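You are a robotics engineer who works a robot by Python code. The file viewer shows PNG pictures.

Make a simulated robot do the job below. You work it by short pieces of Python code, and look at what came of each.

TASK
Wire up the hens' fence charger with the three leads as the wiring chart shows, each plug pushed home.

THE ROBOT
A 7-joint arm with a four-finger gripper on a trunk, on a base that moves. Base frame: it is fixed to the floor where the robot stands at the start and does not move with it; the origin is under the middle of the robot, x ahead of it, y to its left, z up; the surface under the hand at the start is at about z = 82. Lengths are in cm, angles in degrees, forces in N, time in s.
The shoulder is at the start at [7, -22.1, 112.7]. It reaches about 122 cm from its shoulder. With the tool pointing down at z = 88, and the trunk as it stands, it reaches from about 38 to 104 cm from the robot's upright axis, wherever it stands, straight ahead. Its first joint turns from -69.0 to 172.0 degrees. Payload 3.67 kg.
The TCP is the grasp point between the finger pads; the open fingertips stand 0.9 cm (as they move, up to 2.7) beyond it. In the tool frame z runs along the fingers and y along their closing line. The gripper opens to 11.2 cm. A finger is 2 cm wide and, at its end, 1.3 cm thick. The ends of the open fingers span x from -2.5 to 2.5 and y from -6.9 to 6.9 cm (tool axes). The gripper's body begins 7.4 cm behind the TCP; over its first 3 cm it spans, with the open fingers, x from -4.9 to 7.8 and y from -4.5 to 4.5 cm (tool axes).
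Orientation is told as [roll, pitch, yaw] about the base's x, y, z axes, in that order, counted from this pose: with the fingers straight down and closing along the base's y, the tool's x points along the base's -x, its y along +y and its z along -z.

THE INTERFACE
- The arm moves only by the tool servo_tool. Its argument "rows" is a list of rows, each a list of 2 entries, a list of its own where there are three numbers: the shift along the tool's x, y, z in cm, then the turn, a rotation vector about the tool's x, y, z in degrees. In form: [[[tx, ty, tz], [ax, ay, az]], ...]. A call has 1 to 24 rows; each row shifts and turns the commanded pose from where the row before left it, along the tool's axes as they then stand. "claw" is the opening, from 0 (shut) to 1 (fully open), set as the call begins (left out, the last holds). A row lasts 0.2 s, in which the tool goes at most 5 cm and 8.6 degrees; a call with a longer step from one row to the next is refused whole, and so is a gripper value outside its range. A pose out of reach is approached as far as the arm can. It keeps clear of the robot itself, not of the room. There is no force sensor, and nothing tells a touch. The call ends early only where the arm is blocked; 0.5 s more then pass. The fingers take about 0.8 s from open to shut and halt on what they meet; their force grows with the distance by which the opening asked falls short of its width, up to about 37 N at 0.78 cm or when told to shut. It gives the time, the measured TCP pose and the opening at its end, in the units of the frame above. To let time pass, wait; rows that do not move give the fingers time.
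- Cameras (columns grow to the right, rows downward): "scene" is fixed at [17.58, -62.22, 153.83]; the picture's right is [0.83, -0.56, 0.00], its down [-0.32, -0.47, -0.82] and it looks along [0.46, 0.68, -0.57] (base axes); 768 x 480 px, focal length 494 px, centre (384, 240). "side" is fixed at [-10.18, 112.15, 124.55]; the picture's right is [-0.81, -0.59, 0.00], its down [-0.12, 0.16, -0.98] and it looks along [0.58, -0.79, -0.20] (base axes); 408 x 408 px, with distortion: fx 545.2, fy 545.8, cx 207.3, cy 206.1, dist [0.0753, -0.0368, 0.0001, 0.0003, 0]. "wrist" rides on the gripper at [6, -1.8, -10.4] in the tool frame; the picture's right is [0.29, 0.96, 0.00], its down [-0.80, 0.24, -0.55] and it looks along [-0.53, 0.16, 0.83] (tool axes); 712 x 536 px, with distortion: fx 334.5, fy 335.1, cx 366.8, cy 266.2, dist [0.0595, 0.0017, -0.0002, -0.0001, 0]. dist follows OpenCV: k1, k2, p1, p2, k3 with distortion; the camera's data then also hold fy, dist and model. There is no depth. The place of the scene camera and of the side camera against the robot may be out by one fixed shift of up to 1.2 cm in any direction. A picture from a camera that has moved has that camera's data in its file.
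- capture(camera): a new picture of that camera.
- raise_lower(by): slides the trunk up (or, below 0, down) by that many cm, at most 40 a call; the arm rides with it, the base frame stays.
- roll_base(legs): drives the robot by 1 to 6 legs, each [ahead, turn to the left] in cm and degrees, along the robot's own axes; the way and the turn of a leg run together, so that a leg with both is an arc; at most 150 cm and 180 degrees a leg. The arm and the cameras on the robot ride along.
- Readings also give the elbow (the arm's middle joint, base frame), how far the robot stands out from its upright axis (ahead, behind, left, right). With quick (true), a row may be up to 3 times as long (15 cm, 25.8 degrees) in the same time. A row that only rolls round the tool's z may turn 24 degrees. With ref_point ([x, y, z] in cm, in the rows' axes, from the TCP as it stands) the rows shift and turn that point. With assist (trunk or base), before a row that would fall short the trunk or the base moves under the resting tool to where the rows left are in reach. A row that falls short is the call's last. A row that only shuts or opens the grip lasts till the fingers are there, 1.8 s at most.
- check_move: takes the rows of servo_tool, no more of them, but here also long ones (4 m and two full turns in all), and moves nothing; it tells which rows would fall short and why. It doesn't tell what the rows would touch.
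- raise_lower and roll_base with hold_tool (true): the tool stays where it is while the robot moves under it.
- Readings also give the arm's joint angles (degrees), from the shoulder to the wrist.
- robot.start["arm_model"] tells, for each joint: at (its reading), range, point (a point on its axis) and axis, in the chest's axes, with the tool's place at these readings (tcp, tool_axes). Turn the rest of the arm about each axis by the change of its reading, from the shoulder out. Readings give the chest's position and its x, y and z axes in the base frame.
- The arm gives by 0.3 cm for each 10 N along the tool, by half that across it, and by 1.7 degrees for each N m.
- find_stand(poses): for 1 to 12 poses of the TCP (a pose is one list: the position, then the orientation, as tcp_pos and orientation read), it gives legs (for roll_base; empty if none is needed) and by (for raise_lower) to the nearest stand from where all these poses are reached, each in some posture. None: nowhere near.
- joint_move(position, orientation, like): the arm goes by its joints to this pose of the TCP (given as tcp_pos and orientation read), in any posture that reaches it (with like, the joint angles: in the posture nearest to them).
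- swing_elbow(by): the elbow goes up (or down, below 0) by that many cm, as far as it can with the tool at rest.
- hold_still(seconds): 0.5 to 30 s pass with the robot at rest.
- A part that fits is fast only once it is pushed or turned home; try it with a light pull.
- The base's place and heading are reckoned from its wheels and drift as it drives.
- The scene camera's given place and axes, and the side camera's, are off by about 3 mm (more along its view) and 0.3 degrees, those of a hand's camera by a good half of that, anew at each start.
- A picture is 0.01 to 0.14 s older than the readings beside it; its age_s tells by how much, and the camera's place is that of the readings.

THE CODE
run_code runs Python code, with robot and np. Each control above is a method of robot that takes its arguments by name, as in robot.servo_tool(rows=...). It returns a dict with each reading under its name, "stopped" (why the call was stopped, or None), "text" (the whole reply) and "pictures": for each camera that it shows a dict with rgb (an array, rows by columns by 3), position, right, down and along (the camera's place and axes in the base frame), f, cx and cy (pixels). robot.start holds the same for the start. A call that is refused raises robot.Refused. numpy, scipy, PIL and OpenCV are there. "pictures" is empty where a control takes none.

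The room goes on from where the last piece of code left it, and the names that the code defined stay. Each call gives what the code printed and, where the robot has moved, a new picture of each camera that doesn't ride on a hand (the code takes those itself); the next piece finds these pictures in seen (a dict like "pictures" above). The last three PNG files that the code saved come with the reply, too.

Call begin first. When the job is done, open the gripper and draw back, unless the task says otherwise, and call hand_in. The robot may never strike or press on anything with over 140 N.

Request:
begin()

```text
The code runs in /workdir/runs/start0.
clock: 0.0
tcp_pos: [60.84, 15.49, 118.43]
orientation: [0.0, 0.0, 0.0]
opening: 11.22
joint angles: [159.5, -7.0, 38.2, 97.7, -8.3, -62.2, 42.0]
elbow: [27.85, -13.48, 159.81]
trunk travel left (down, up): [-57.5, 26.5]
robot x, y, heading: [0.37, -0.08, 0.1]
stands out: [67.5, 28.0, 30.0, 30.0]
chest position: [0.02, -0.07, 112.68]
chest axes: [[1.0, 0.0, -0.0001], [0.0, 1.0, 0.0001], [0.0001, -0.0001, 1.0]]
at 0 s; pictures: scene, side
```

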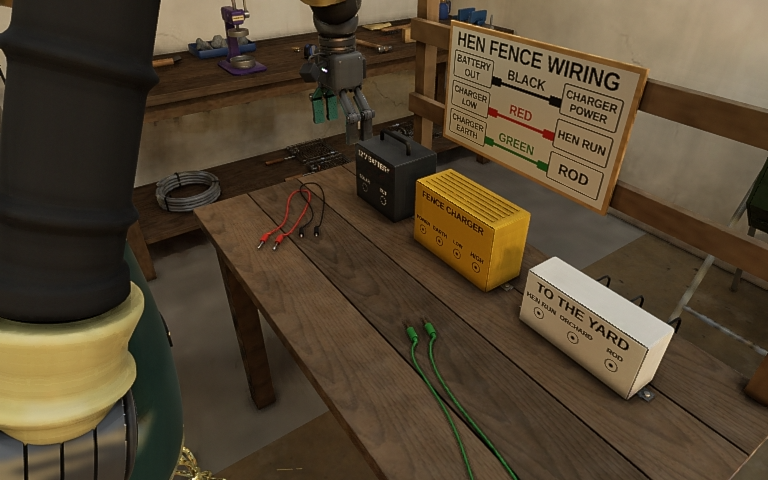

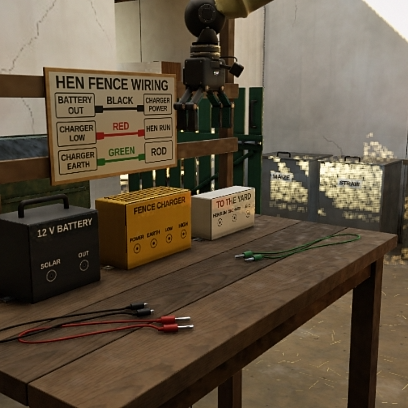

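```python
from PIL import Image
import cv2, json
print({k:(v if k not in('pictures',) else list(v.keys())) for k,v in robot.start.items()})
r=robot.capture(camera='wrist')
print(r['text'])
p=r['pictures']['wrist']
print({k:v for k,v in p.items() if k!='rgb'})
Image.fromarray(p['rgb']).save('w.png')
s=robot.start['pictures']['scene']
Image.fromarray(s['rgb']).resize((1536,960),Image.LANCZOS).save('s.png')
Image.fromarray(robot.start['pictures']['side']['rgb']).resize((1224,1224),Image.LANCZOS).save('d.png')
```

```text
{'stopped': None, 'text': 'clock: 0.0\ntcp_pos: [60.84, 15.49, 118.43]\norientation: [0.0, 0.0, 0.0]\nopening: 11.22\njoint angles: [159.5, -7.0, 38.2, 97.7, -8.3, -62.2, 42.0]\nelbow: [27.85, -13.48, 159.81]\ntrunk travel left (down, up): [-57.5, 26.5]\nrobot x, y, heading: [0.37, -0.08, 0.1]\nstands out: [67.5, 28.0, 30.0, 30.0]\nchest position: [0.02, -0.07, 112.68]\nchest axes: [[1.0, 0.0, -0.0001], [0.0, 1.0, 0.0001], [0.0001, -0.0001, 1.0]]', 'clock': 0.0, 'tcp_pos': [60.84, 15.49, 118.43], 'orientation': [0.0, 0.0, 0.0], 'opening': 11.22, 'joint angles': [159.5, -7.0, 38.2, 97.7, -8.3, -62.2, 42.0], 'elbow': [27.85, -13.48, 159.81], 'trunk travel left (down, up)': [-57.5, 26.5], 'robot x, y, heading': [0.37, -0.08, 0.1], 'stands out': [67.5, 28.0, 30.0, 30.0], 'chest position': [0.02, -0.07, 112.68], 'chest axes': [[1.0, 0.0, -0.0001], [0.0, 1.0, 0.0001], [0.0001, -0.0001, 1.0]], 'pictures': ['scene', 'wrist', 'side'], 'arm_model': {'at': [159.47, -6.98, 38.17, 97.66, -8.28, -62.16, 42.01], 'range': [[-66.0, 170.0], [-23.0, 147.0], [-147.0, 147.0], [2.0, 144.0], [-164.0, 164.0], [-115.0, 115.0], [-172.0, 172.0]], 'point': [[6.98, -13.61, 0.01], [6.98, -22.14, 0.01], [12.41, -20.24, 14.51], [27.67, -13.57, 47.09], [39.37, -3.75, 43.12], [60.83, 15.57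, 27.88], [60.83, 15.57, 22.38]], 'axis': [[0.0, -1.0, 0.0001], [0.9366, 0.0, -0.3505], [0.3479, 0.1216, 0.9296], [-0.6123, 0.7804, 0.1271], [0.6573, 0.5917, -0.4668], [0.6691, -0.7431, 0.0002], [0.0002, 0.0, -1.0]], 'slides': [False, False, False, False, False, False, False], 'tcp': [60.83, 15.57, 5.73], 'tool_axes': [[-1.0, 0.0001, -0.0002], [0.0001, 1.0, 0.0], [0.0002, 0.0, -1.0]]}}
taken
{'position': array([ 54.91,  13.59, 128.81]), 'right': array([-2.870e-01,  9.579e-01,  1.000e-04]), 'down': array([0.7966, 0.2386, 0.5555]), 'along': array([ 0.5321,  0.1595, -0.8315]), 'f': 334.5, 'cx': 366.8, 'cy': 266.2, 'fy': 335.1, 'dist': array([ 0.0595,  0.0017, -0.0002, -0.0001,  0.    ]), 'model': 'radial', 'age_s': 0.033}
at 0 s; pictures: w.png, s.png, d.png
```

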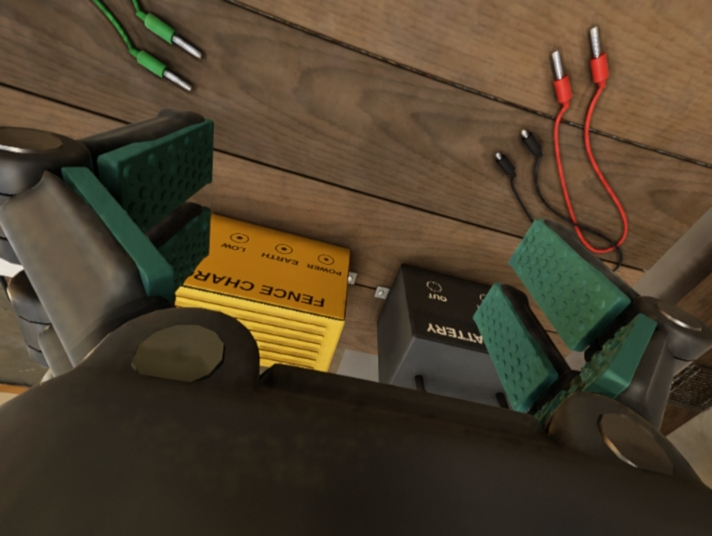

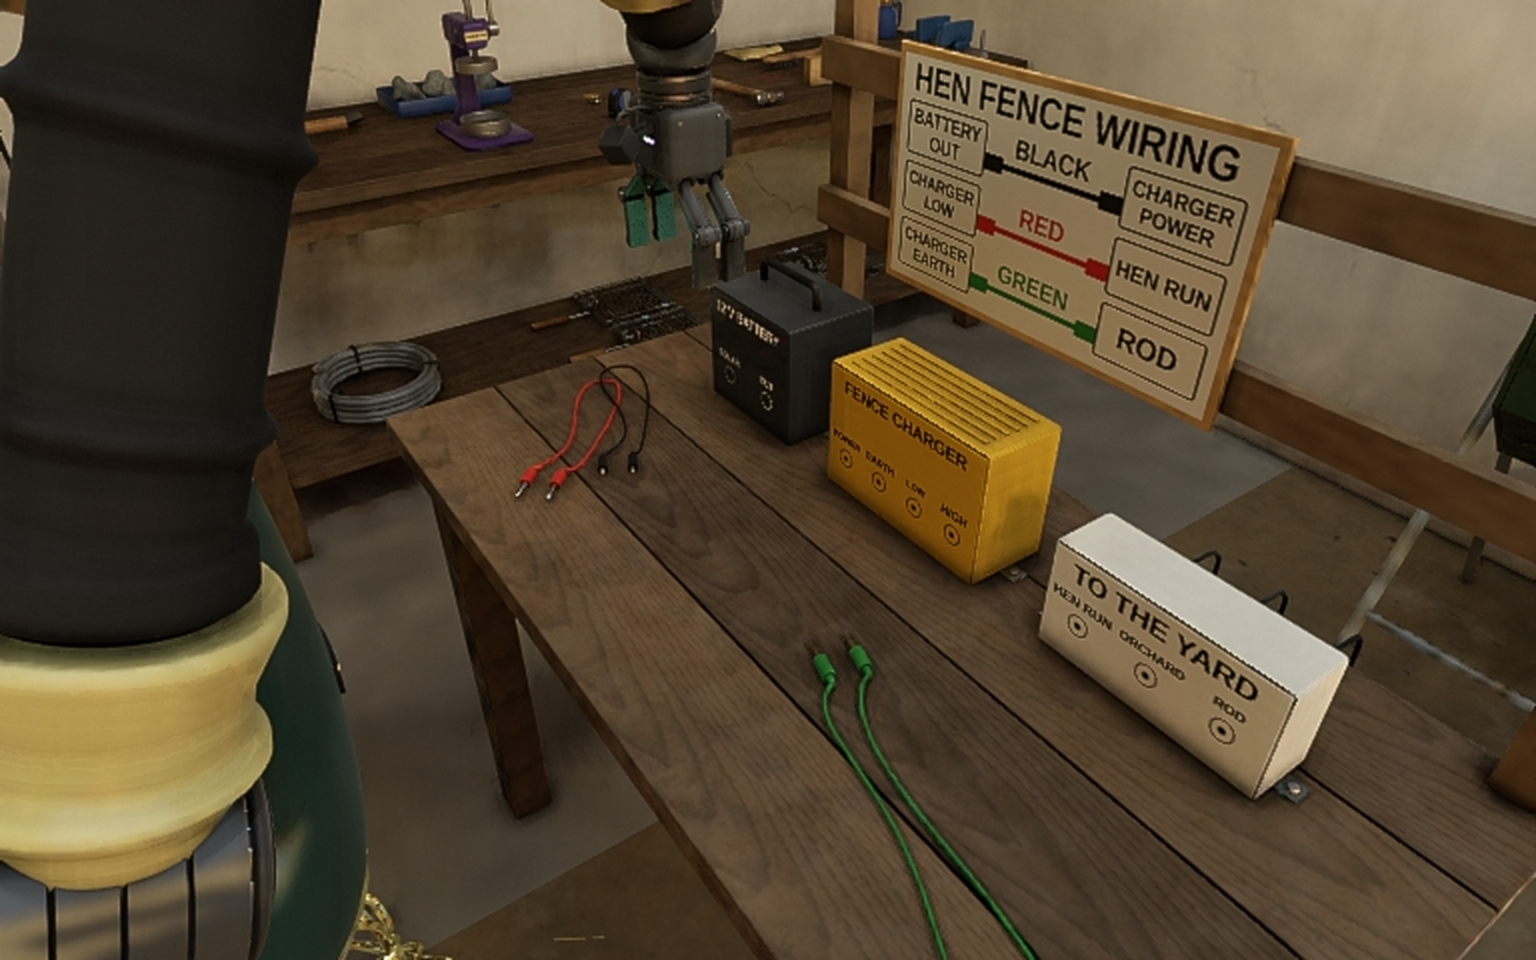

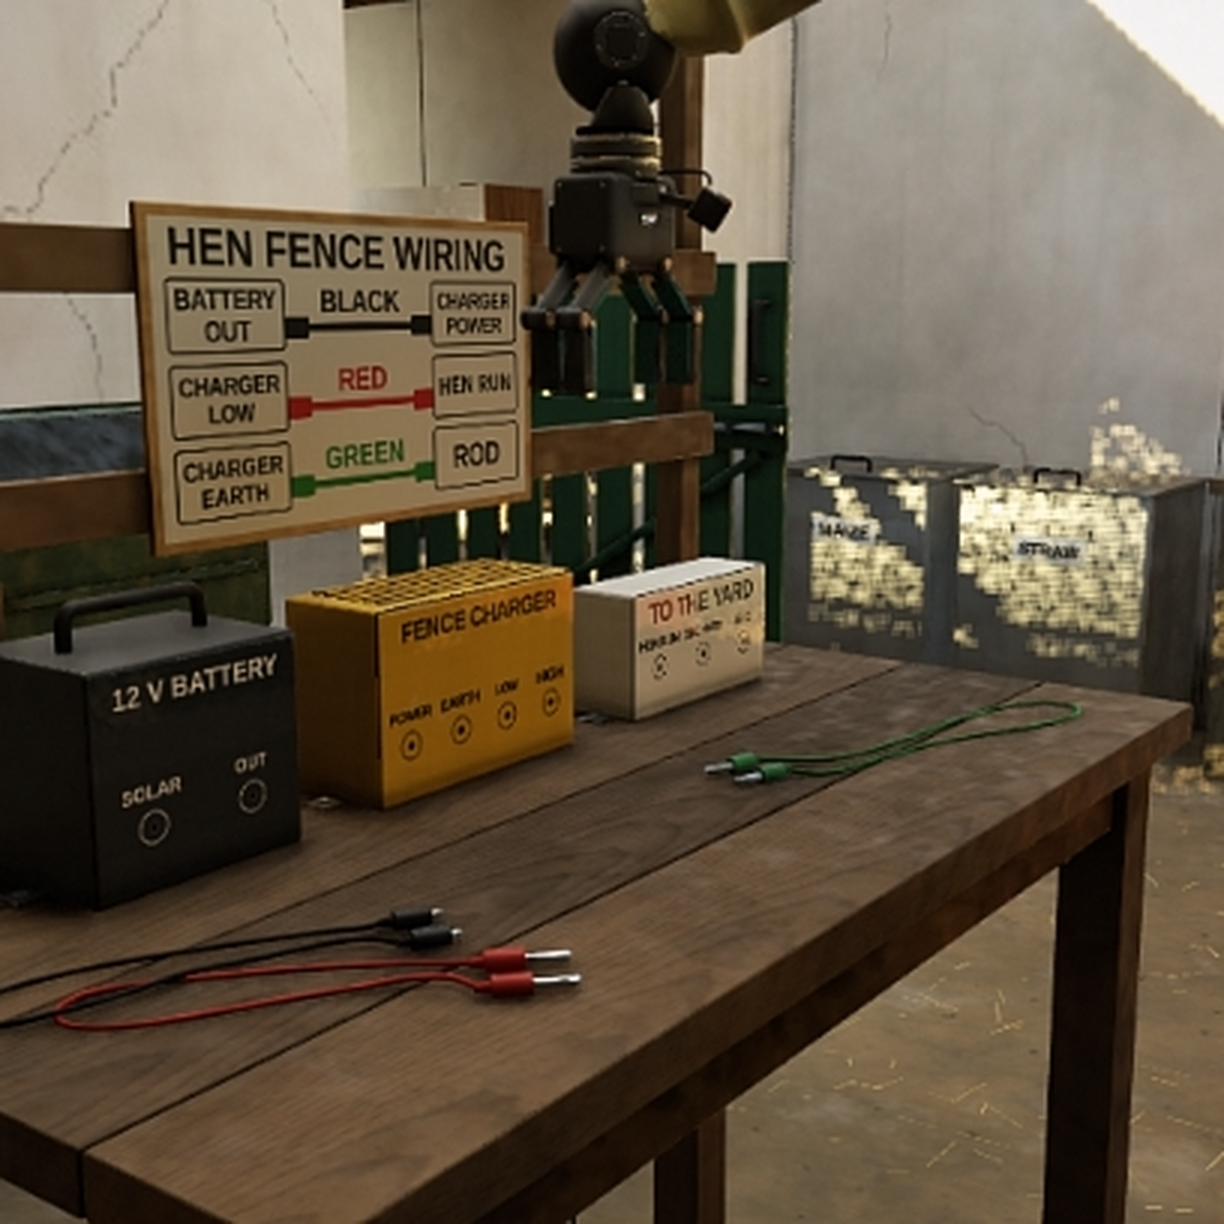

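```python
from scipy.spatial.transform import Rotation as Rot
R0=np.diag([-1.,1,-1])
def ori2R(o): return Rot.from_euler('xyz',o,degrees=True).as_matrix()@R0
def R2ori(R): return Rot.from_matrix(R@R0.T).as_euler('xyz',degrees=True)
def Kd(c):
    K=np.array([[c['f'],0,c['cx']],[0,c.get('fy',c['f']),c['cy']],[0,0,1.]])
    d=np.array(c.get('dist',np.zeros(5)),float)
    return K,d
def camR(c): return np.array([c['right'],c['down'],c['along']],float)
def ray(c,uv):
    K,d=Kd(c)
    n=cv2.undistortPoints(np.array([[uv]],float),K,d)[0,0]
    v=camR(c).T@np.array([n[0],n[1],1]); return np.array(c['position'],float),v/np.linalg.norm(v)
def proj(c,P):
    K,d=Kd(c); P=np.atleast_2d(P).astype(float)
    X=(P-np.array(c['position']))@camR(c).T
    return cv2.projectPoints(X,np.zeros(3),np.zeros(3),K,d)[0][:,0].squeeze()
def onplane(c,uv,ax,val):
    o,v=ray(c,uv); return o+v*(val-o[ax])/v[ax]
def tri(obs):
    A=np.zeros((3,3));b=np.zeros(3)
    for c,uv in obs:
        o,v=ray(c,uv);M=np.eye(3)-np.outer(v,v);A+=M;b+=M@o
    P=np.linalg.solve(A,b)
    return P,[np.round(proj(c,P)-np.array(uv),1) for c,uv in obs]
np.set_printoptions(precision=2,suppress=True,linewidth=150)
S0=robot.start['pictures']['scene'];D0=robot.start['pictures']['side'];W0=p
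def s2(u,v): return (S0,((u+.5)/2-.5,(v+.5)/2-.5))
def d3(u,v): return (D0,((u+.5)/3-.5,(v+.5)/3-.5))
pts={'OUT':[s2(767,400),d3(252,795),(W0,(434,287))],
'SOLAR':[s2(730,375),d3(154,826)],
'POWER':[s2(846,458),d3(411,745),(W0,(325,260))],
'EARTH':[s2(879,482),d3(461,729),(W0,(283,249))],
'LOW':[s2(913,507),d3(507,715),(W0,(239,238))],
'HIGH':[s2(951,535),d3(550,701)],
'HEN':[s2(1077,626),d3(659,666)],
'ORCH':[s2(1145,675),d3(703,653)],
'ROD':[s2(1221,730),d3(744,640)],
'red1':[s2(531,473),d3(511,985),(W0,(599,69))],
'red2':[s2(559,477),d3(504,960),(W0,(562,91))],
'blk1':[s2(603,463),d3(430,937),(W0,(531,145))],
'blk2':[s2(634,461),d3(411,919),(W0,(506,165))],
'g1':[s2(823,665),d3(773,771),(W0,(158,27))],
'g2':[s2(860,658),d3(742,763),(W0,(151,63))],
}
for k,o in pts.items(): print(k,*tri(o))
```

```text
OUT [82.05 32.86 87.26] [array([ 1.2, -0.8]), array([0.8, 0.7]), array([ 1.5, -0.6])]
SOLAR [81.73 42.   87.21] [array([ 0.4, -1.4]), array([1. , 1.6])]
POWER [82.05 15.61 87.31] [array([ 1.3, -0.5]), array([0.9, 0.2]), array([ 2. , -0.3])]
EARTH [82.02  9.39 87.32] [array([ 0.9, -0.5]), array([0.9, 0.3]), array([1.6, 0.1])]
LOW [81.98  3.3  87.35] [array([ 0.9, -0.3]), array([0.8, 0. ]), array([1.8, 0.1])]
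HIGH [82.03 -2.74 87.29] [array([ 0.3, -0.6]), array([0.3, 0.4])]
HEN [ 82.13 -20.45  87.38] [array([ 0.1, -0.3]), array([0.1, 0.2])]
ORCH [ 82.16 -28.45  87.37] [array([-0.1,  0.2]), array([-0.1, -0.1])]
ROD [ 82.12 -36.43  87.45] [array([-0.2,  0.5]), array([-0.2, -0.2])]
red1 [50.65 40.25 82.98] [array([0.5, 0.1]), array([0.7, 0.2]), array([1.3, 0.5])]
red2 [53.45 37.63 82.91] [array([ 1. , -0.4]), array([0.7, 0.6]), array([ 1.7, -0.9])]
blk1 [59.71 37.64 82.86] [array([ 1.4, -0.9]), array([0.9, 1. ]), array([ 1.8, -1.4])]
blk2 [63.08 35.89 82.8 ] [array([ 0.7, -0.6]), array([0.8, 0.8]), array([ 0.7, -0. ])]
g1 [60.99 -7.78 83.28] [array([0.4, 0.3]), array([ 0.3, -0.4]), array([1.7, 0.7])]
g2 [64.77 -8.86 83.06] [array([0.3, 0.1]), array([ 0.6, -0.2]), array([1.8, 1.4])]
at 0 s; pictures: none, as the robot has not moved
```

```python
for k,o in {'chg_tl':[s2(832,362),d3(378,611)],'chg_tr':[s2(990,457),d3(572,570)],'chg_br':[s2(973,582),d3(573,741)],'chg_bl':[s2(828,474),d3(384,808)],
 'bat_tr':[s2(787,334),d3(293,630)],'bat_tl':[s2(712,288),d3(83,677)],'bat_br':[s2(789,444),d3(300,838)],'yard_tl':[s2(1058,541),d3(633,596)],'yard_tr':[s2(1296,700),d3(764,562)],'yard_br':[s2(1256,797),d3(762,679)]}.items(): print(k,*tri(o))
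ST={'p':np.array(robot.start['tcp_pos']),'R':ori2R(robot.start['orientation']),'last':robot.start}
def brief(r):
    print('t',r['clock'],'tcp',r['tcp_pos'],'ori',r['orientation'],'open',r['opening'],'stopped',r['stopped'],'j',r['joint angles'])
def mkrows(p0,Ra,p1,Rb,step=3.0,astep=7.0,n=None):
    rv=Rot.from_matrix(Ra.T@Rb).as_rotvec()
    if n is None: n=max(1,int(np.ceil(np.linalg.norm(p1-p0)/step)),int(np.ceil(np.degrees(np.linalg.norm(rv))/astep)))
    rows=[];Rc=Ra.copy();dR=Rot.from_rotvec(rv/n).as_matrix()
    for i in range(n):
        rows.append([(Rc.T@((p1-p0)/n)).tolist(),np.degrees(rv/n).tolist()]);Rc=Rc@dR
    return rows
def goto(p=None,R=None,claw=None,step=3.0,astep=7.0,quiet=False):
    p=ST['p'].copy() if p is None else np.array(p,float)
    R=ST['R'].copy() if R is None else R
    rows=mkrows(ST['p'],ST['R'],p,R,step,astep)
    for i in range(0,len(rows),24):
        kw={} if claw is None else {'claw':claw}
        r=robot.servo_tool(rows=rows[i:i+24],**kw)
        ST['last']=r
        if r['stopped']:
            print('STOPPED',r['text']); sync(r); return r
    ST['p']=p;ST['R']=R
    e=np.array(r['tcp_pos'])-p; ea=np.degrees(Rot.from_matrix(ori2R(r['orientation'])@R.T).as_rotvec())
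    if not quiet: brief(r);print('  err',e,ea)
    return r
def sync(r):
    ST['p']=np.array(r['tcp_pos'],float);ST['R']=ori2R(r['orientation']);ST['last']=r
def cap(cam='wrist'):
    c=robot.capture(camera=cam)['pictures'][cam]
    c['tp']=np.array(ST['last']['tcp_pos']);c['tR']=ori2R(ST['last']['orientation'])
    return c
def save(c,name,box=None,k=1,gain=1.0,grid=False):
    a=c['rgb']
    if gain!=1: a=(255*(a/255.)**(1/gain)).astype(np.uint8)
    if box is None: box=(0,0,a.shape[1],a.shape[0])
    box=tuple(int(x) for x in box)
    im=Image.fromarray(a).crop(box); im=im.resize((im.width*k,im.height*k),Image.BICUBIC)
    if grid:
        from PIL import ImageDraw
        d=ImageDraw.Draw(im)
        for u in range((box[0]//grid+1)*grid,box[2],grid):
            x=(u-box[0]+.5)*k; d.line([(x,0),(x,8)],fill=(0,255,255)); d.text((x+2,8),str(u),fill=(0,255,255))
        for v in range((box[1]//grid+1)*grid,box[3],grid):
            y=(v-box[1]+.5)*k; d.line([(0,y),(8,y)],fill=(0,255,255)); d.text((10,y-5),str(v),fill=(0,255,255))
    im.save(name); return im
r=goto(claw=0.13)
r=robot.hold_still(seconds=1); brief(r)
w=cap();save(w,'w.png',k=2)
s=cap('scene');save(s,'s.png',(280,20,400,170),6,1.4,20)
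d=cap('side');save(d,'d.png',(150,30,270,160),7,1.4,20)
```

```text
chg_tl [81.87 19.3  99.11] [array([ 0.4, -1.3]), array([0.6, 1.1])]
chg_tr [82.24 -6.29 99.21] [array([0. , 0.1]), array([-0., -0.])]
chg_br [82.41 -6.44 82.73] [array([-0.1,  0.2]), array([-0.1, -0.2])]
chg_bl [81.95 19.33 82.8 ] [array([ 0.1, -0.3]), array([0.2, 0.3])]
bat_tr [81.8  28.43 99.06] [array([ 0.4, -1.3]), array([0.7, 1.3])]
bat_tl [82.07 46.69 98.67] [array([ 0.4, -2. ]), array([1.3, 2.4])]
bat_br [82.19 28.26 82.59] [array([ 0.2, -0.6]), array([0.4, 0.6])]
yard_tl [ 82.28 -16.2   95.14] [array([ 0.3, -0.7]), array([0.3, 0.4])]
yard_tr [ 82.27 -40.82  95.3 ] [array([ 0.2, -0.6]), array([0.2, 0.2])]
yard_br [ 82.69 -40.88  82.37] [array([-0.9,  2. ]), array([-0.8, -0.8])]
t 1.0 tcp [60.85, 15.5, 118.44] ori [0.1, 0.0, -0.1] open 1.43 stopped None j [159.4, -7.0, 38.2, 97.6, -8.2, -62.2, 42.0]
  err [0.01 0.01 0.01] [ 0.1 -0.  -0.1]
t 2.0 tcp [60.85, 15.51, 118.43] ori [0.1, 0.0, -0.1] open 1.43 stopped None j [159.4, -7.0, 38.2, 97.6, -8.2, -62.2, 42.0]
at 2 s; pictures: scene, side, w.png, s.png, d.png
```

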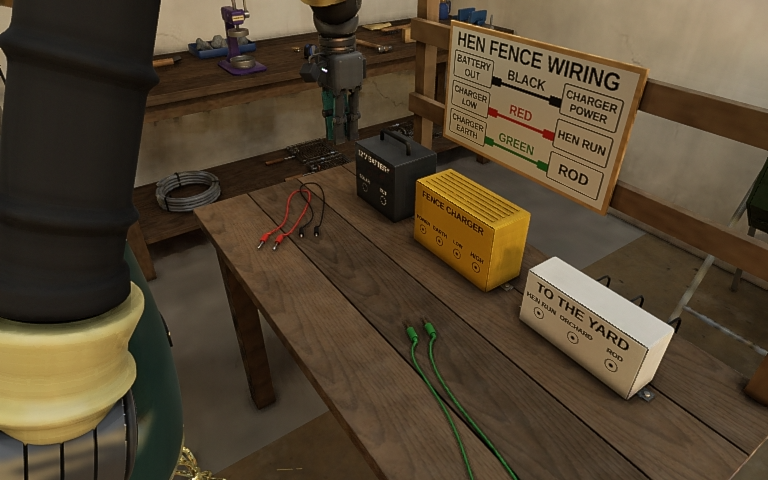

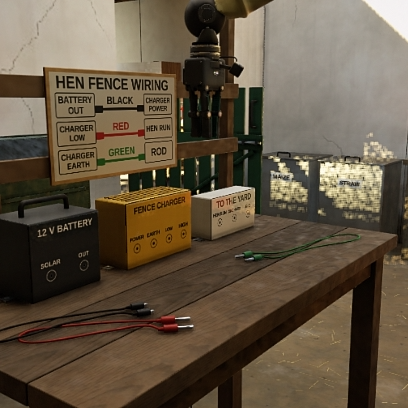

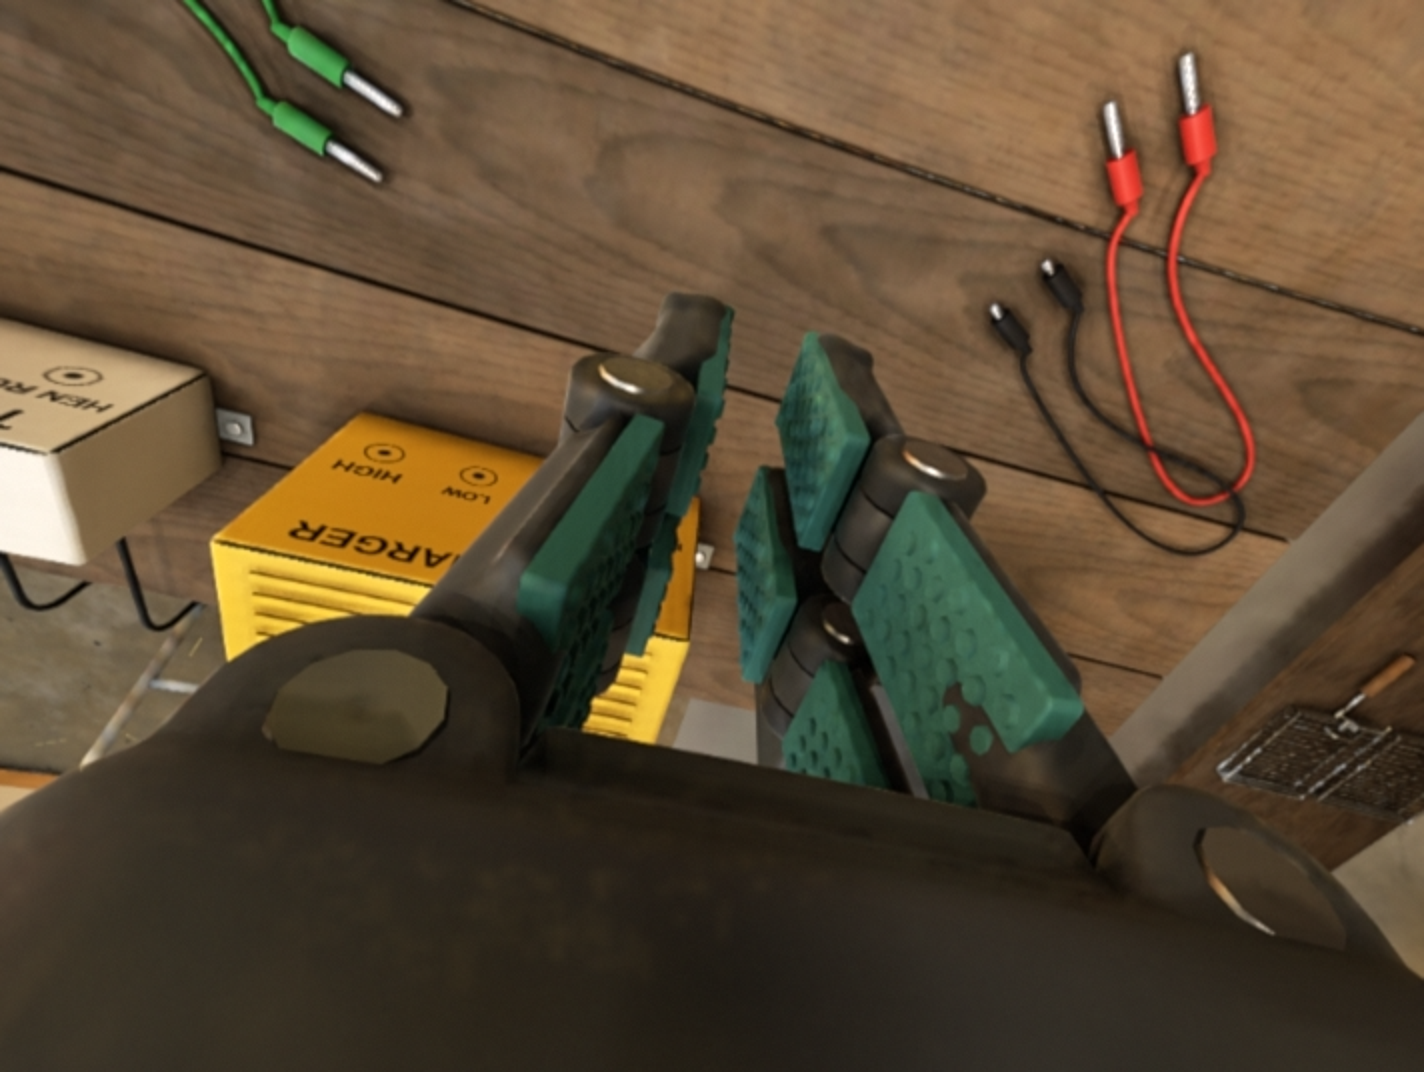

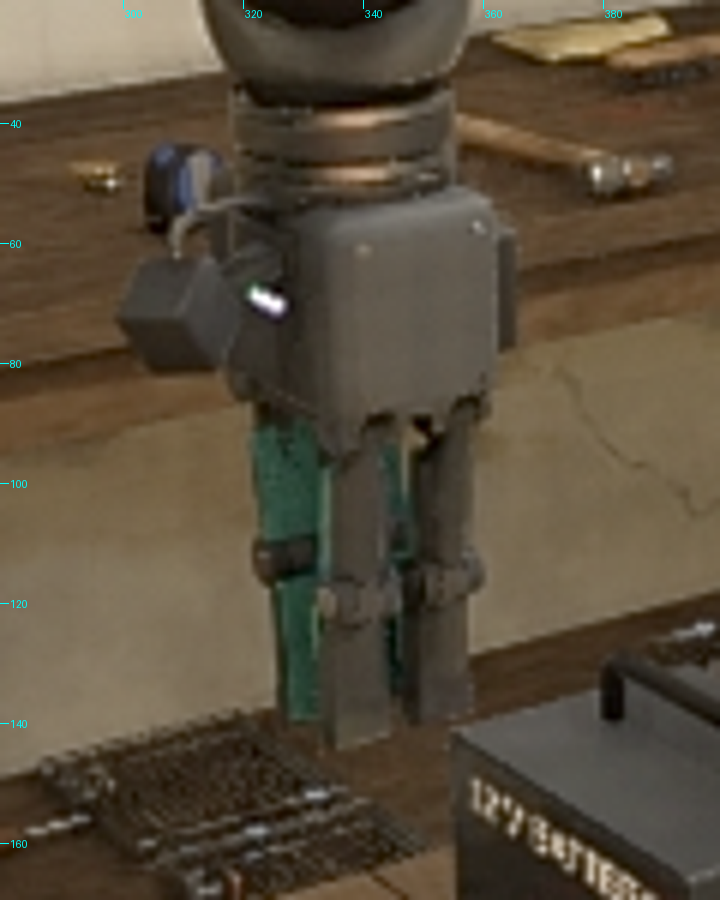

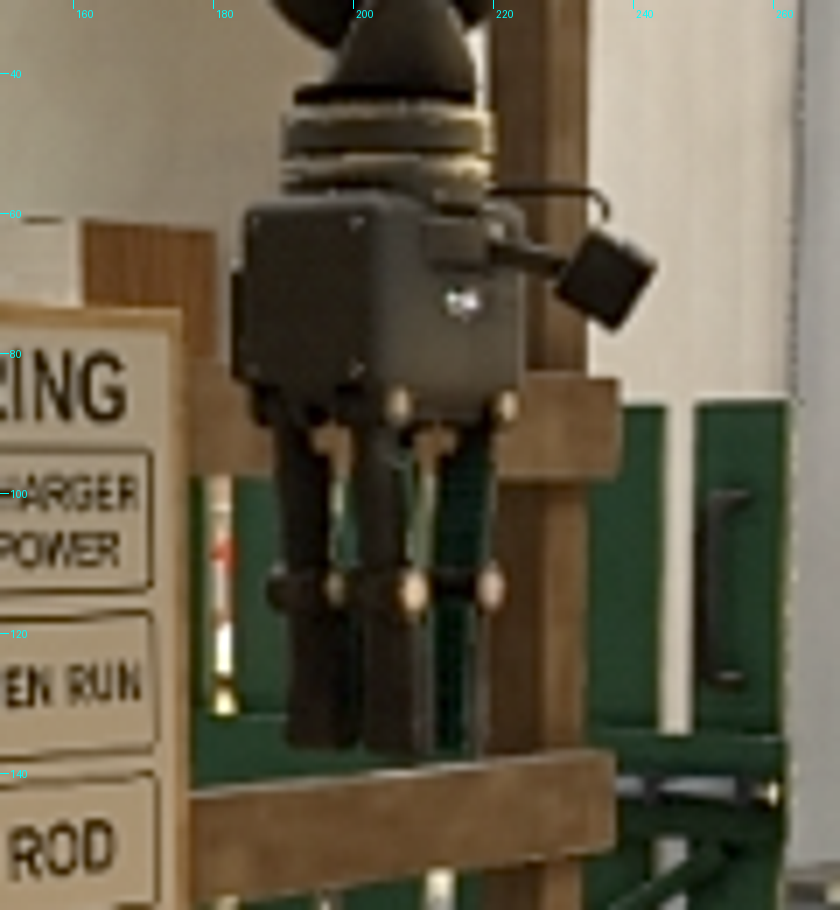

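```python
def toolcam(c):
    R=c['tR'];d=dict(c)
    d['position']=R.T@(np.array(c['position'])-c['tp'])
    for k in('right','down','along'): d[k]=R.T@np.array(c[k])
    return d
TC=toolcam(w);print(TC['position'],camR(TC))
h=lambda u,v:((u+.5)/2-.5,(v+.5)/2-.5)
for uv in [(807,333),(778,400),(843,440),(803,548),(762,467),(736,540),(775,600),(745,680)]:
    print(uv,onplane(TC,h(*uv),1,0.715))
for uv in [(735,310),(680,512)]:
    print(uv,onplane(TC,h(*uv),1,-0.715))
for n,l in {'red1':[(1186,54),(1194,110),(1201,161),(1203,172)],'red2':[(1111,102),(1121,156),(1129,201)],'blk1':[(1045,262),(1054,275),(1074,310)],'blk2':[(994,306),(1003,320),(1023,352)],'g1':[(403,113),(345,74),(292,38)],'g2':[(382,180),(326,143),(277,113)]}.items():
    P=np.array([onplane(w,h(*uv),2,83.0) for uv in l]);print(n,P[:,:2].tolist(),np.linalg.norm(np.diff(P,axis=0),axis=1), np.degrees(np.arctan2(*(P[0]-P[2])[1::-1])))
r=goto([53,40,100],claw=0.5)
w1=cap();save(w1,'w.png',k=2)
```

```text
[  5.92  -1.9  -10.38] [[ 0.29  0.96  0.  ]
 [-0.8   0.24 -0.55]
 [-0.53  0.16  0.83]]
(807, 333) [2.32 0.72 3.19]
(778, 400) [0.6  0.72 3.72]
(843, 440) [ 2.44  0.72 -1.94]
(803, 548) [ 0.75  0.72 -2.24]
(762, 467) [-0.65  0.72  2.81]
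(736, 540) [-2.65  0.72  2.74]
(775, 600) [-0.5   0.72 -1.98]
(745, 680) [-2.15  0.72 -2.21]
(735, 310) [ 2.02 -0.72  4.38]
(680, 512) [-2.52 -0.72  3.13]
red1 [[47.62739394724545, 36.87906788355243], [49.59625836675786, 38.98614267584823], [51.55436282658358, 41.03951323555732], [51.991498878252585, 41.52931504617018]] [2.88 2.84 0.66] -133.34638097308797
red2 [[50.42783273301296, 34.36239296514792], [52.49365720399008, 36.49568712549605], [54.366072526086626, 38.38746753353756]] [2.97 2.66] -134.3752514676233
blk1 [[58.69580288781872, 35.481549497001495], [59.23157882338371, 36.45951686386053], [60.80954089182084, 38.92699710495776]] [1.12 2.93] -121.52858287044384
blk2 [[61.98763037843926, 33.76752156918583], [62.63958036736569, 34.80045769044823], [64.20277917918943, 37.21289763681918]] [1.22 2.87] -122.73833481379138
g1 [[62.24523214534032, -3.7084763117075], [61.39684990122791, -6.653218559203108], [60.66348116364867, -9.16691429332986]] [3.06 2.62] 73.83942218292691
g2 [[66.05488502038259, -4.8807197445146535], [65.10154032191285, -7.837580953080057], [64.44319206288239, -10.271567124462443]] [3.11 2.52] 73.35499770672088
t 4.7 tcp [52.91, 39.98, 99.87] ori [0.0, 0.1, -0.1] open 5.6 stopped None j [129.6, -18.1, 64.4, 86.5, -43.7, -61.8, 83.2]
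  err [-0.09 -0.02 -0.13] [ 0.   0.1 -0.1]
at 5 s; pictures: scene, side, w.png
```

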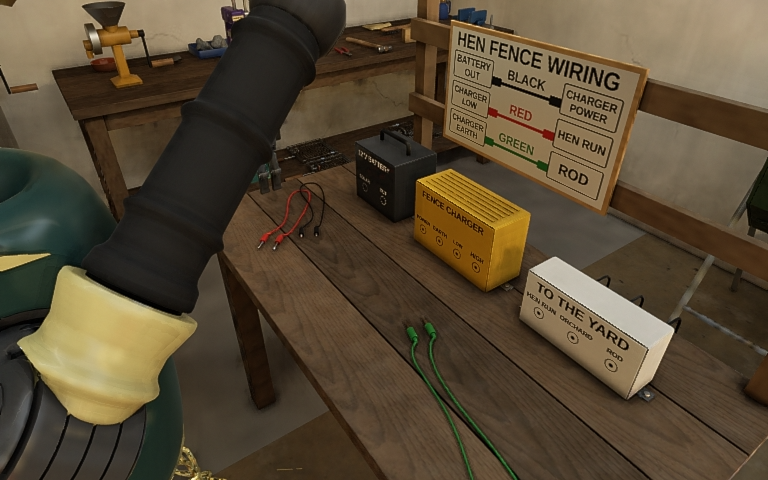

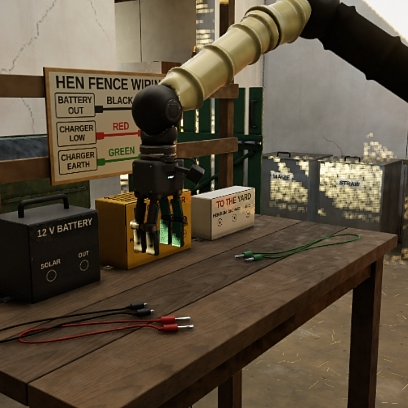

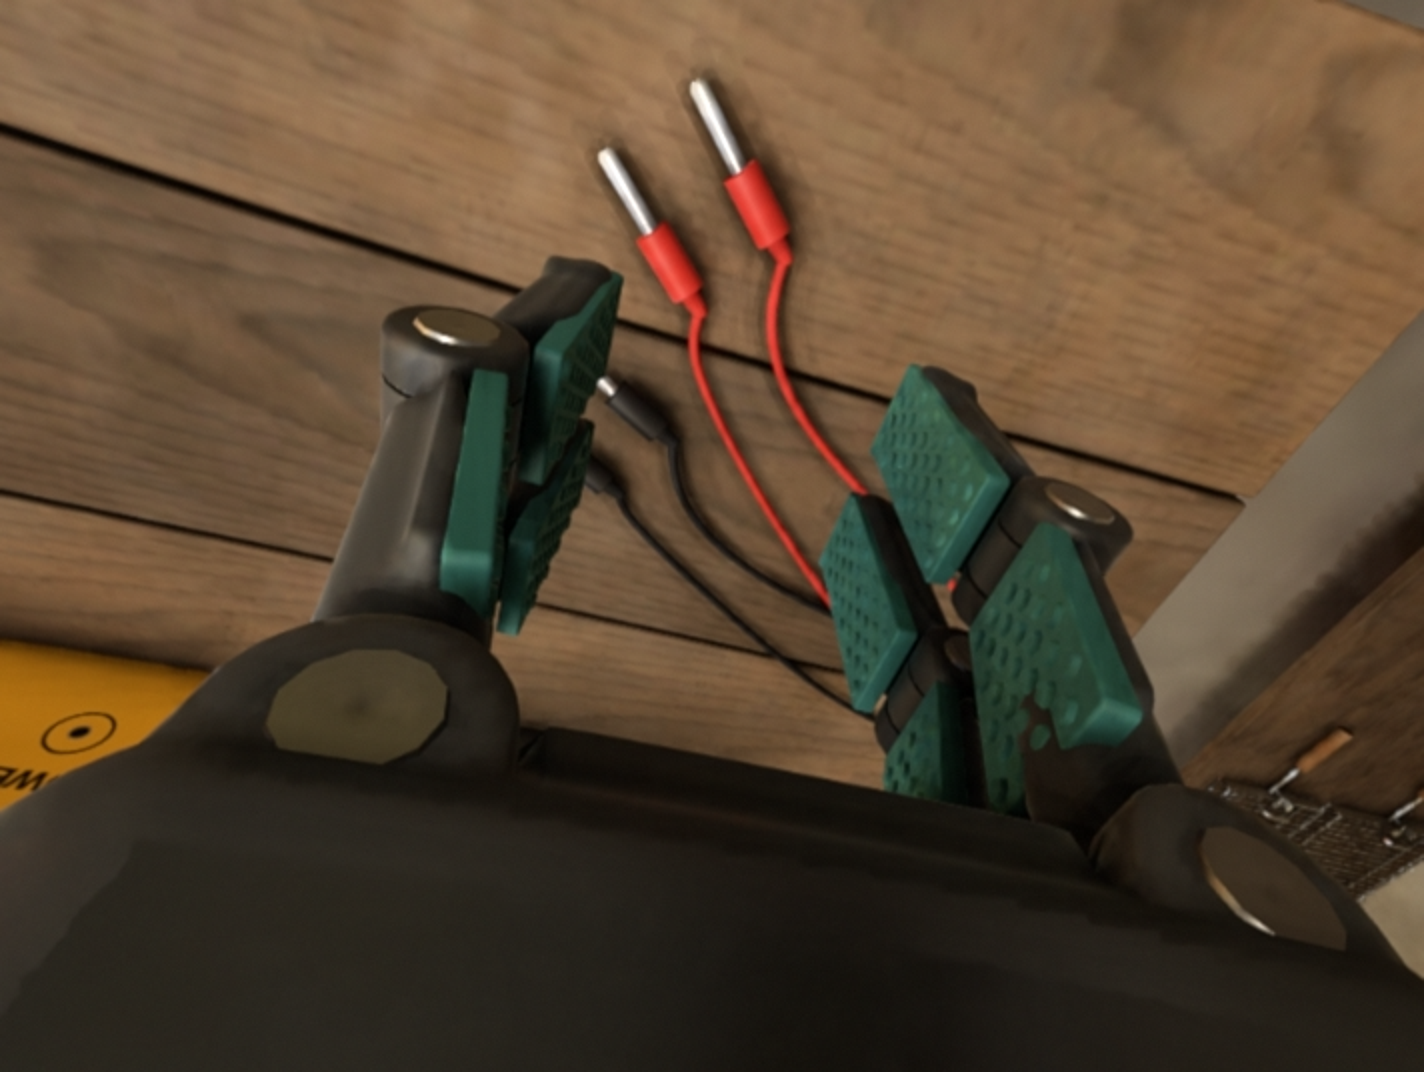

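```python
r=goto([64,52,98],claw=1.0)
w2=cap();save(w2,'w.png',k=2,gain=1.3)
```

```text
t 6.6 tcp [61.58, 49.24, 98.45] ori [0.1, 0.1, -0.1] open 11.2 stopped None j [99.6, -23.5, 87.9, 60.3, -79.4, -89.2, 83.6]
  err [-2.42 -2.76  0.45] [ 0.1  0.1 -0.1]
at 7 s; pictures: scene, side, w.png
```

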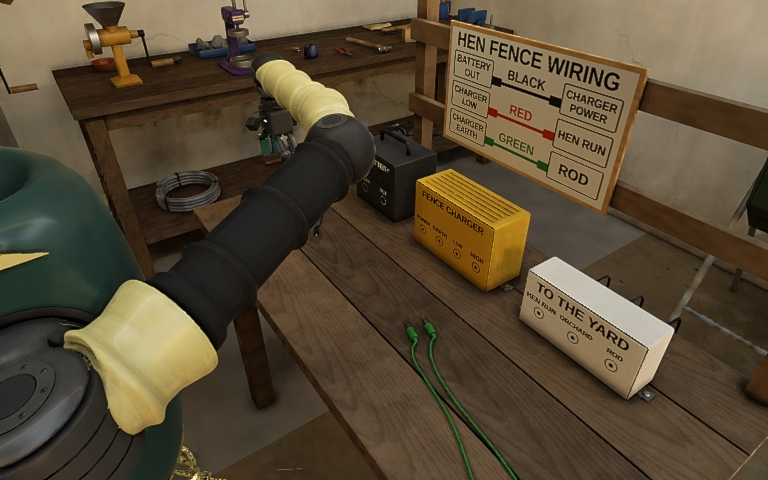

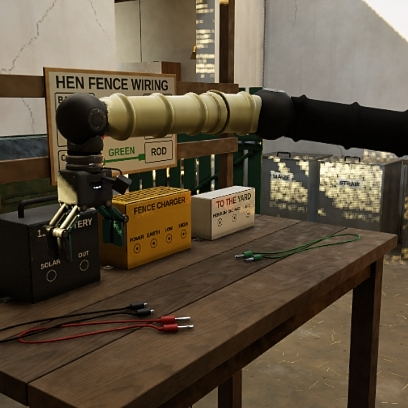

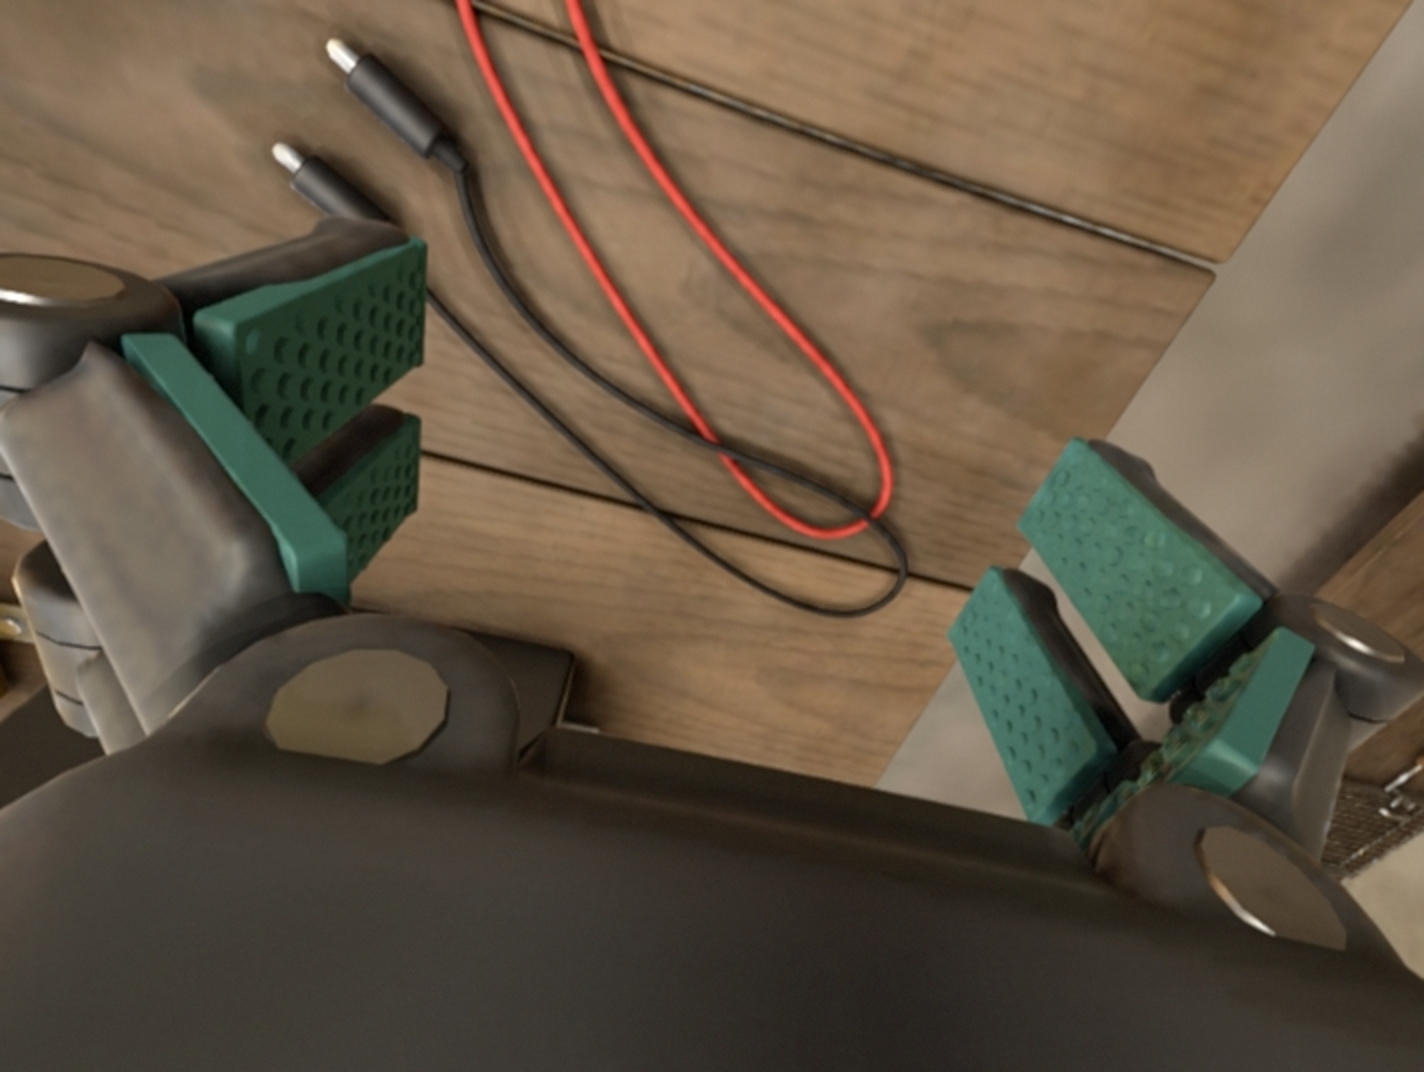

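```python
print(r['text'])
sync(r)
def goto(p=None,R=None,claw=None,step=3.0,astep=7.0,quiet=False):
    p=ST['p'].copy() if p is None else np.array(p,float)
    R=ST['R'].copy() if R is None else R
    rows=mkrows(ST['p'],ST['R'],p,R,step,astep)
    for i in range(0,len(rows),24):
        kw={} if claw is None else {'claw':claw}
        r=robot.servo_tool(rows=rows[i:i+24],**kw)
        ST['last']=r
        extra=[l for l in r['text'].split('\n') if not l.startswith(('clock','tcp_pos','orientation','opening','joint angles','elbow','trunk travel','robot x','stands out','chest'))]
        if r['stopped'] or 'short' in r['text']:
            print('STOPPED/SHORT',r['stopped'],extra);brief(r); sync(r); r['bad']=True; return r
    ST['p']=p;ST['R']=R; r['bad']=False
    e=np.array(r['tcp_pos'])-p; ea=np.degrees(Rot.from_matrix(ori2R(r['orientation'])@R.T).as_rotvec())
    if not quiet: brief(r);print('  err',e,ea,extra)
    return r
r=goto([55,25,108],R0,claw=0.13)
r=goto([55,-10,112])
P=np.array([55,-10,118.]);yv=P-np.array(S0['position']);yv/=np.linalg.norm(yv)
zv=np.array([0,0,-1.]);zv-=yv*(yv@zv);zv/=np.linalg.norm(zv);Rv=np.array([np.cross(yv,zv),yv,zv]).T
r=goto([52,-14,111],Rv)
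s=cap('scene')
tp,tR=s['tp'],s['tR']
uv=proj(s,tp-5*tR[:,2]);box=(uv[0]-90,uv[1]-130,uv[0]+90,uv[1]+80)
def overlay(c,name,pts,box=None,k=3,gain=1.0,grid=False,col=(255,0,255)):
    from PIL import ImageDraw
    im=save(c,name,box,k,gain,grid);d=ImageDraw.Draw(im)
    b=(0,0) if box is None else tuple(int(x) for x in box[:2])
    for P in pts:
        u,v=proj(c,P);x=(u-b[0]+.5)*k;y=(v-b[1]+.5)*k
        d.ellipse([x-2,y-2,x+2,y+2],fill=col)
    im.save(name)
overlay(s,'s.png',[tp+tR@np.array(q) for q in [(0,0,0),(2.5,0,2.7),(-2.5,0,2.7),(-4.9,0,-7.4),(-4.9,0,-10.4),(7.8,0,-7.4),(7.8,0,-10.4),(0,0,-7.4)]],box,5,1.4,20)
```

```text
clock: 6.6
tcp_pos: [61.58, 49.24, 98.45]
orientation: [0.1, 0.1, -0.1]
opening: 11.2
joint angles: [99.6, -23.5, 87.9, 60.3, -79.4, -89.2, 83.6]
elbow: [52.55, 1.93, 120.38]
out of reach, approached as far as the arm can: row 5 (row 5: joint 2 at its end (1 is at the shoulder); short by 0.8 cm and 0.0 degrees)
joints allow a turn about the tool's z of: [80.0, -250.0]
trunk travel left (down, up): [-57.5, 26.5]
robot x, y, heading: [0.37, -0.08, 0.1]
stands out: [66.5, 28.0, 57.1, 31.0]
chest position: [0.11, 0.04, 112.91]
chest axes: [[1.0, -0.0001, -0.0002], [0.0001, 1.0, -0.0002], [0.0002, 0.0002, 1.0]]
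t 8.9 tcp [55.02, 25.42, 107.76] ori [0.1, -0.2, 0.0] open 1.45 stopped None j [105.3, 4.5, 94.6, 100.5, -74.3, -92.8, 97.0]
  err [ 0.02  0.42 -0.24] [ 0.1 -0.2  0. ] ["joints allow a turn about the tool's z of: [110.0, -270.0]"]
t 12.3 tcp [55.1, -9.95, 111.75] ori [-0.2, -0.2, -0.1] open 1.45 stopped None j [108.9, 44.7, 95.7, 123.5, -68.4, -98.1, 81.1]
  err [ 0.1   0.05 -0.25] [-0.2 -0.2 -0.1] ["joints allow a turn about the tool's z of: [150.0, -250.0]"]
t 14.9 tcp [52.03, -13.7, 110.81] ori [-28.9, -0.1, -35.5] open 1.45 stopped None j [134.1, 33.1, 60.8, 119.5, -50.3, -100.1, 106.8]
  err [ 0.03  0.3  -0.19] [ 0.14 -0.23  0.12] ["joints allow a turn about the tool's z of: [110.0, -290.0]"]
at 15 s; pictures: scene, side, s.png
```

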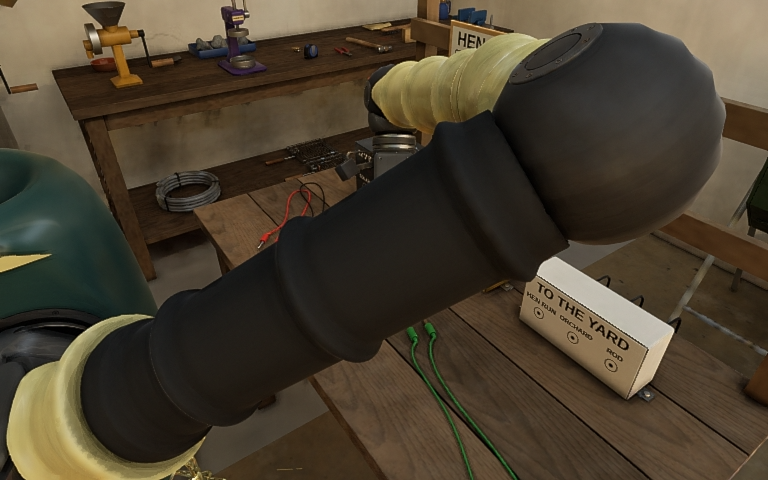

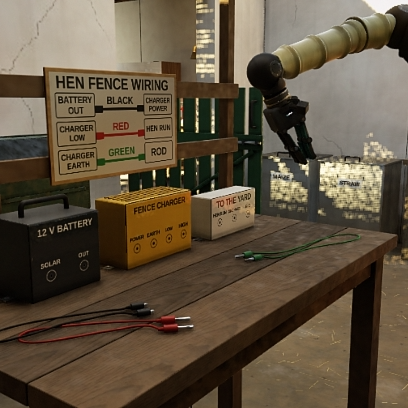

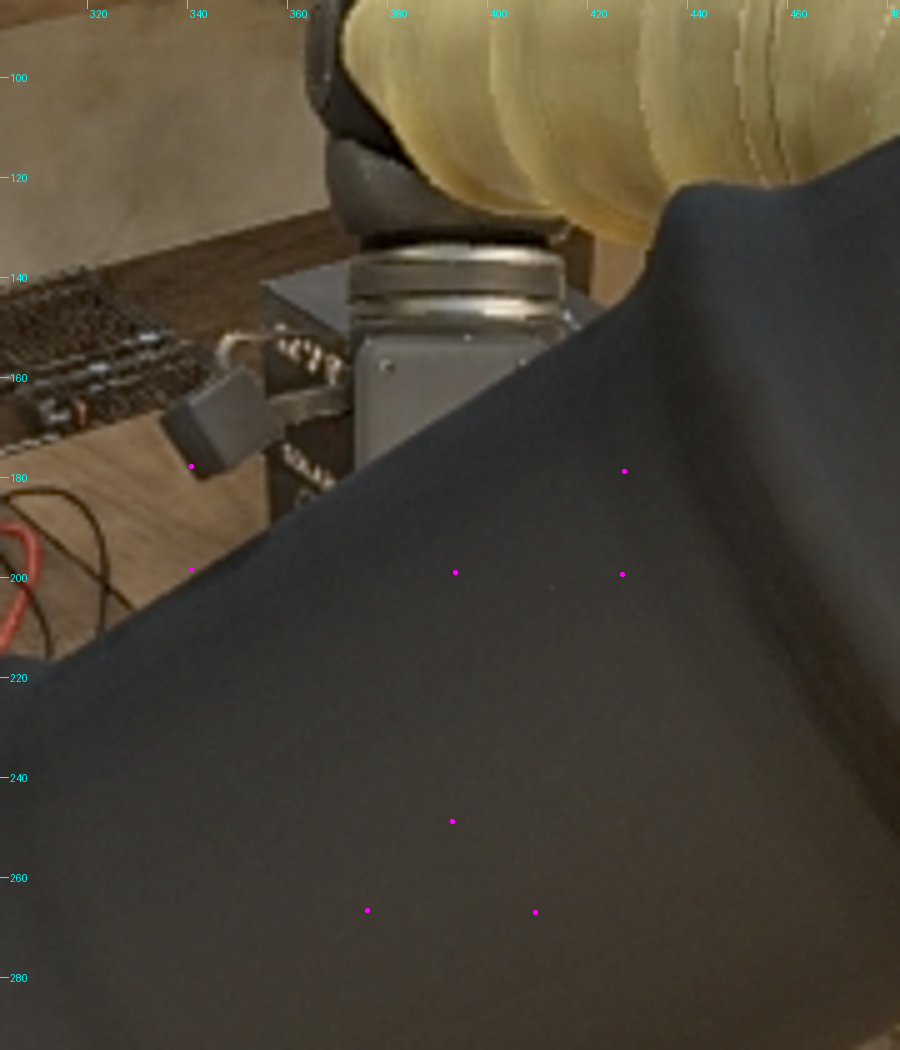

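```python
print(r['elbow'])
r=goto([56,5,110])
print(r['elbow'])
r=robot.swing_elbow(by=20);print(r['text']);ST['last']=r
```

```text
[40.85, -48.09, 142.98]
t 16.8 tcp [56.28, 5.07, 109.76] ori [-28.9, -0.1, -35.5] open 1.45 stopped None j [128.1, 12.2, 65.5, 102.9, -44.7, -97.5, 110.6]
  err [ 0.28  0.07 -0.24] [ 0.14 -0.23  0.12] ["joints allow a turn about the tool's z of: [90.0, -290.0]"]
[48.74, -29.83, 143.08]
clock: 18.9
tcp_pos: [56.3, 5.09, 109.71]
orientation: [-29.1, -0.1, -35.4]
opening: 1.45
joint angles: [153.8, -10.1, 34.0, 102.8, -15.8, -78.8, 79.1]
elbow: [32.07, -11.07, 157.0]
out of reach, approached as far as the arm can: row 1
trunk travel left (down, up): [-57.5, 26.5]
robot x, y, heading: [0.37, -0.08, 0.1]
stands out: [69.3, 28.0, 30.0, 30.0]
chest position: [0.04, 0.05, 112.7]
chest axes: [[1.0, -0.0001, -0.0005], [0.0001, 1.0, 0.0006], [0.0005, -0.0006, 1.0]]
at 19 s; pictures: scene, side
```

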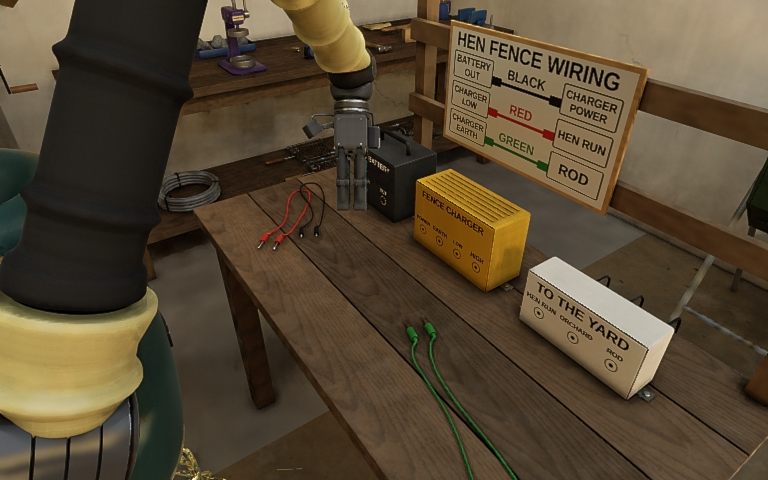

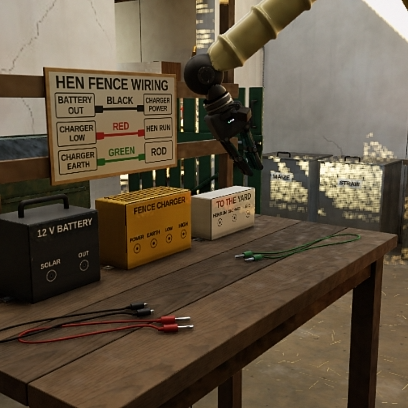

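```python
s=cap('scene')
tp,tR=s['tp'],s['tR']
uv=proj(s,tp-5*tR[:,2]);box=(uv[0]-65,uv[1]-100,uv[0]+65,uv[1]+65)
overlay(s,'s.png',[tp+tR@np.array(q) for q in [(0,0,0),(2.5,0,2.7),(-2.5,0,2.7),(-4.9,0,-7.4),(-4.9,0,-10.4),(7.8,0,-7.4),(7.8,0,-10.4),(0,0,-7.4)]],box,7,1.5,20)
```

```text
at 19 s; pictures: s.png
```

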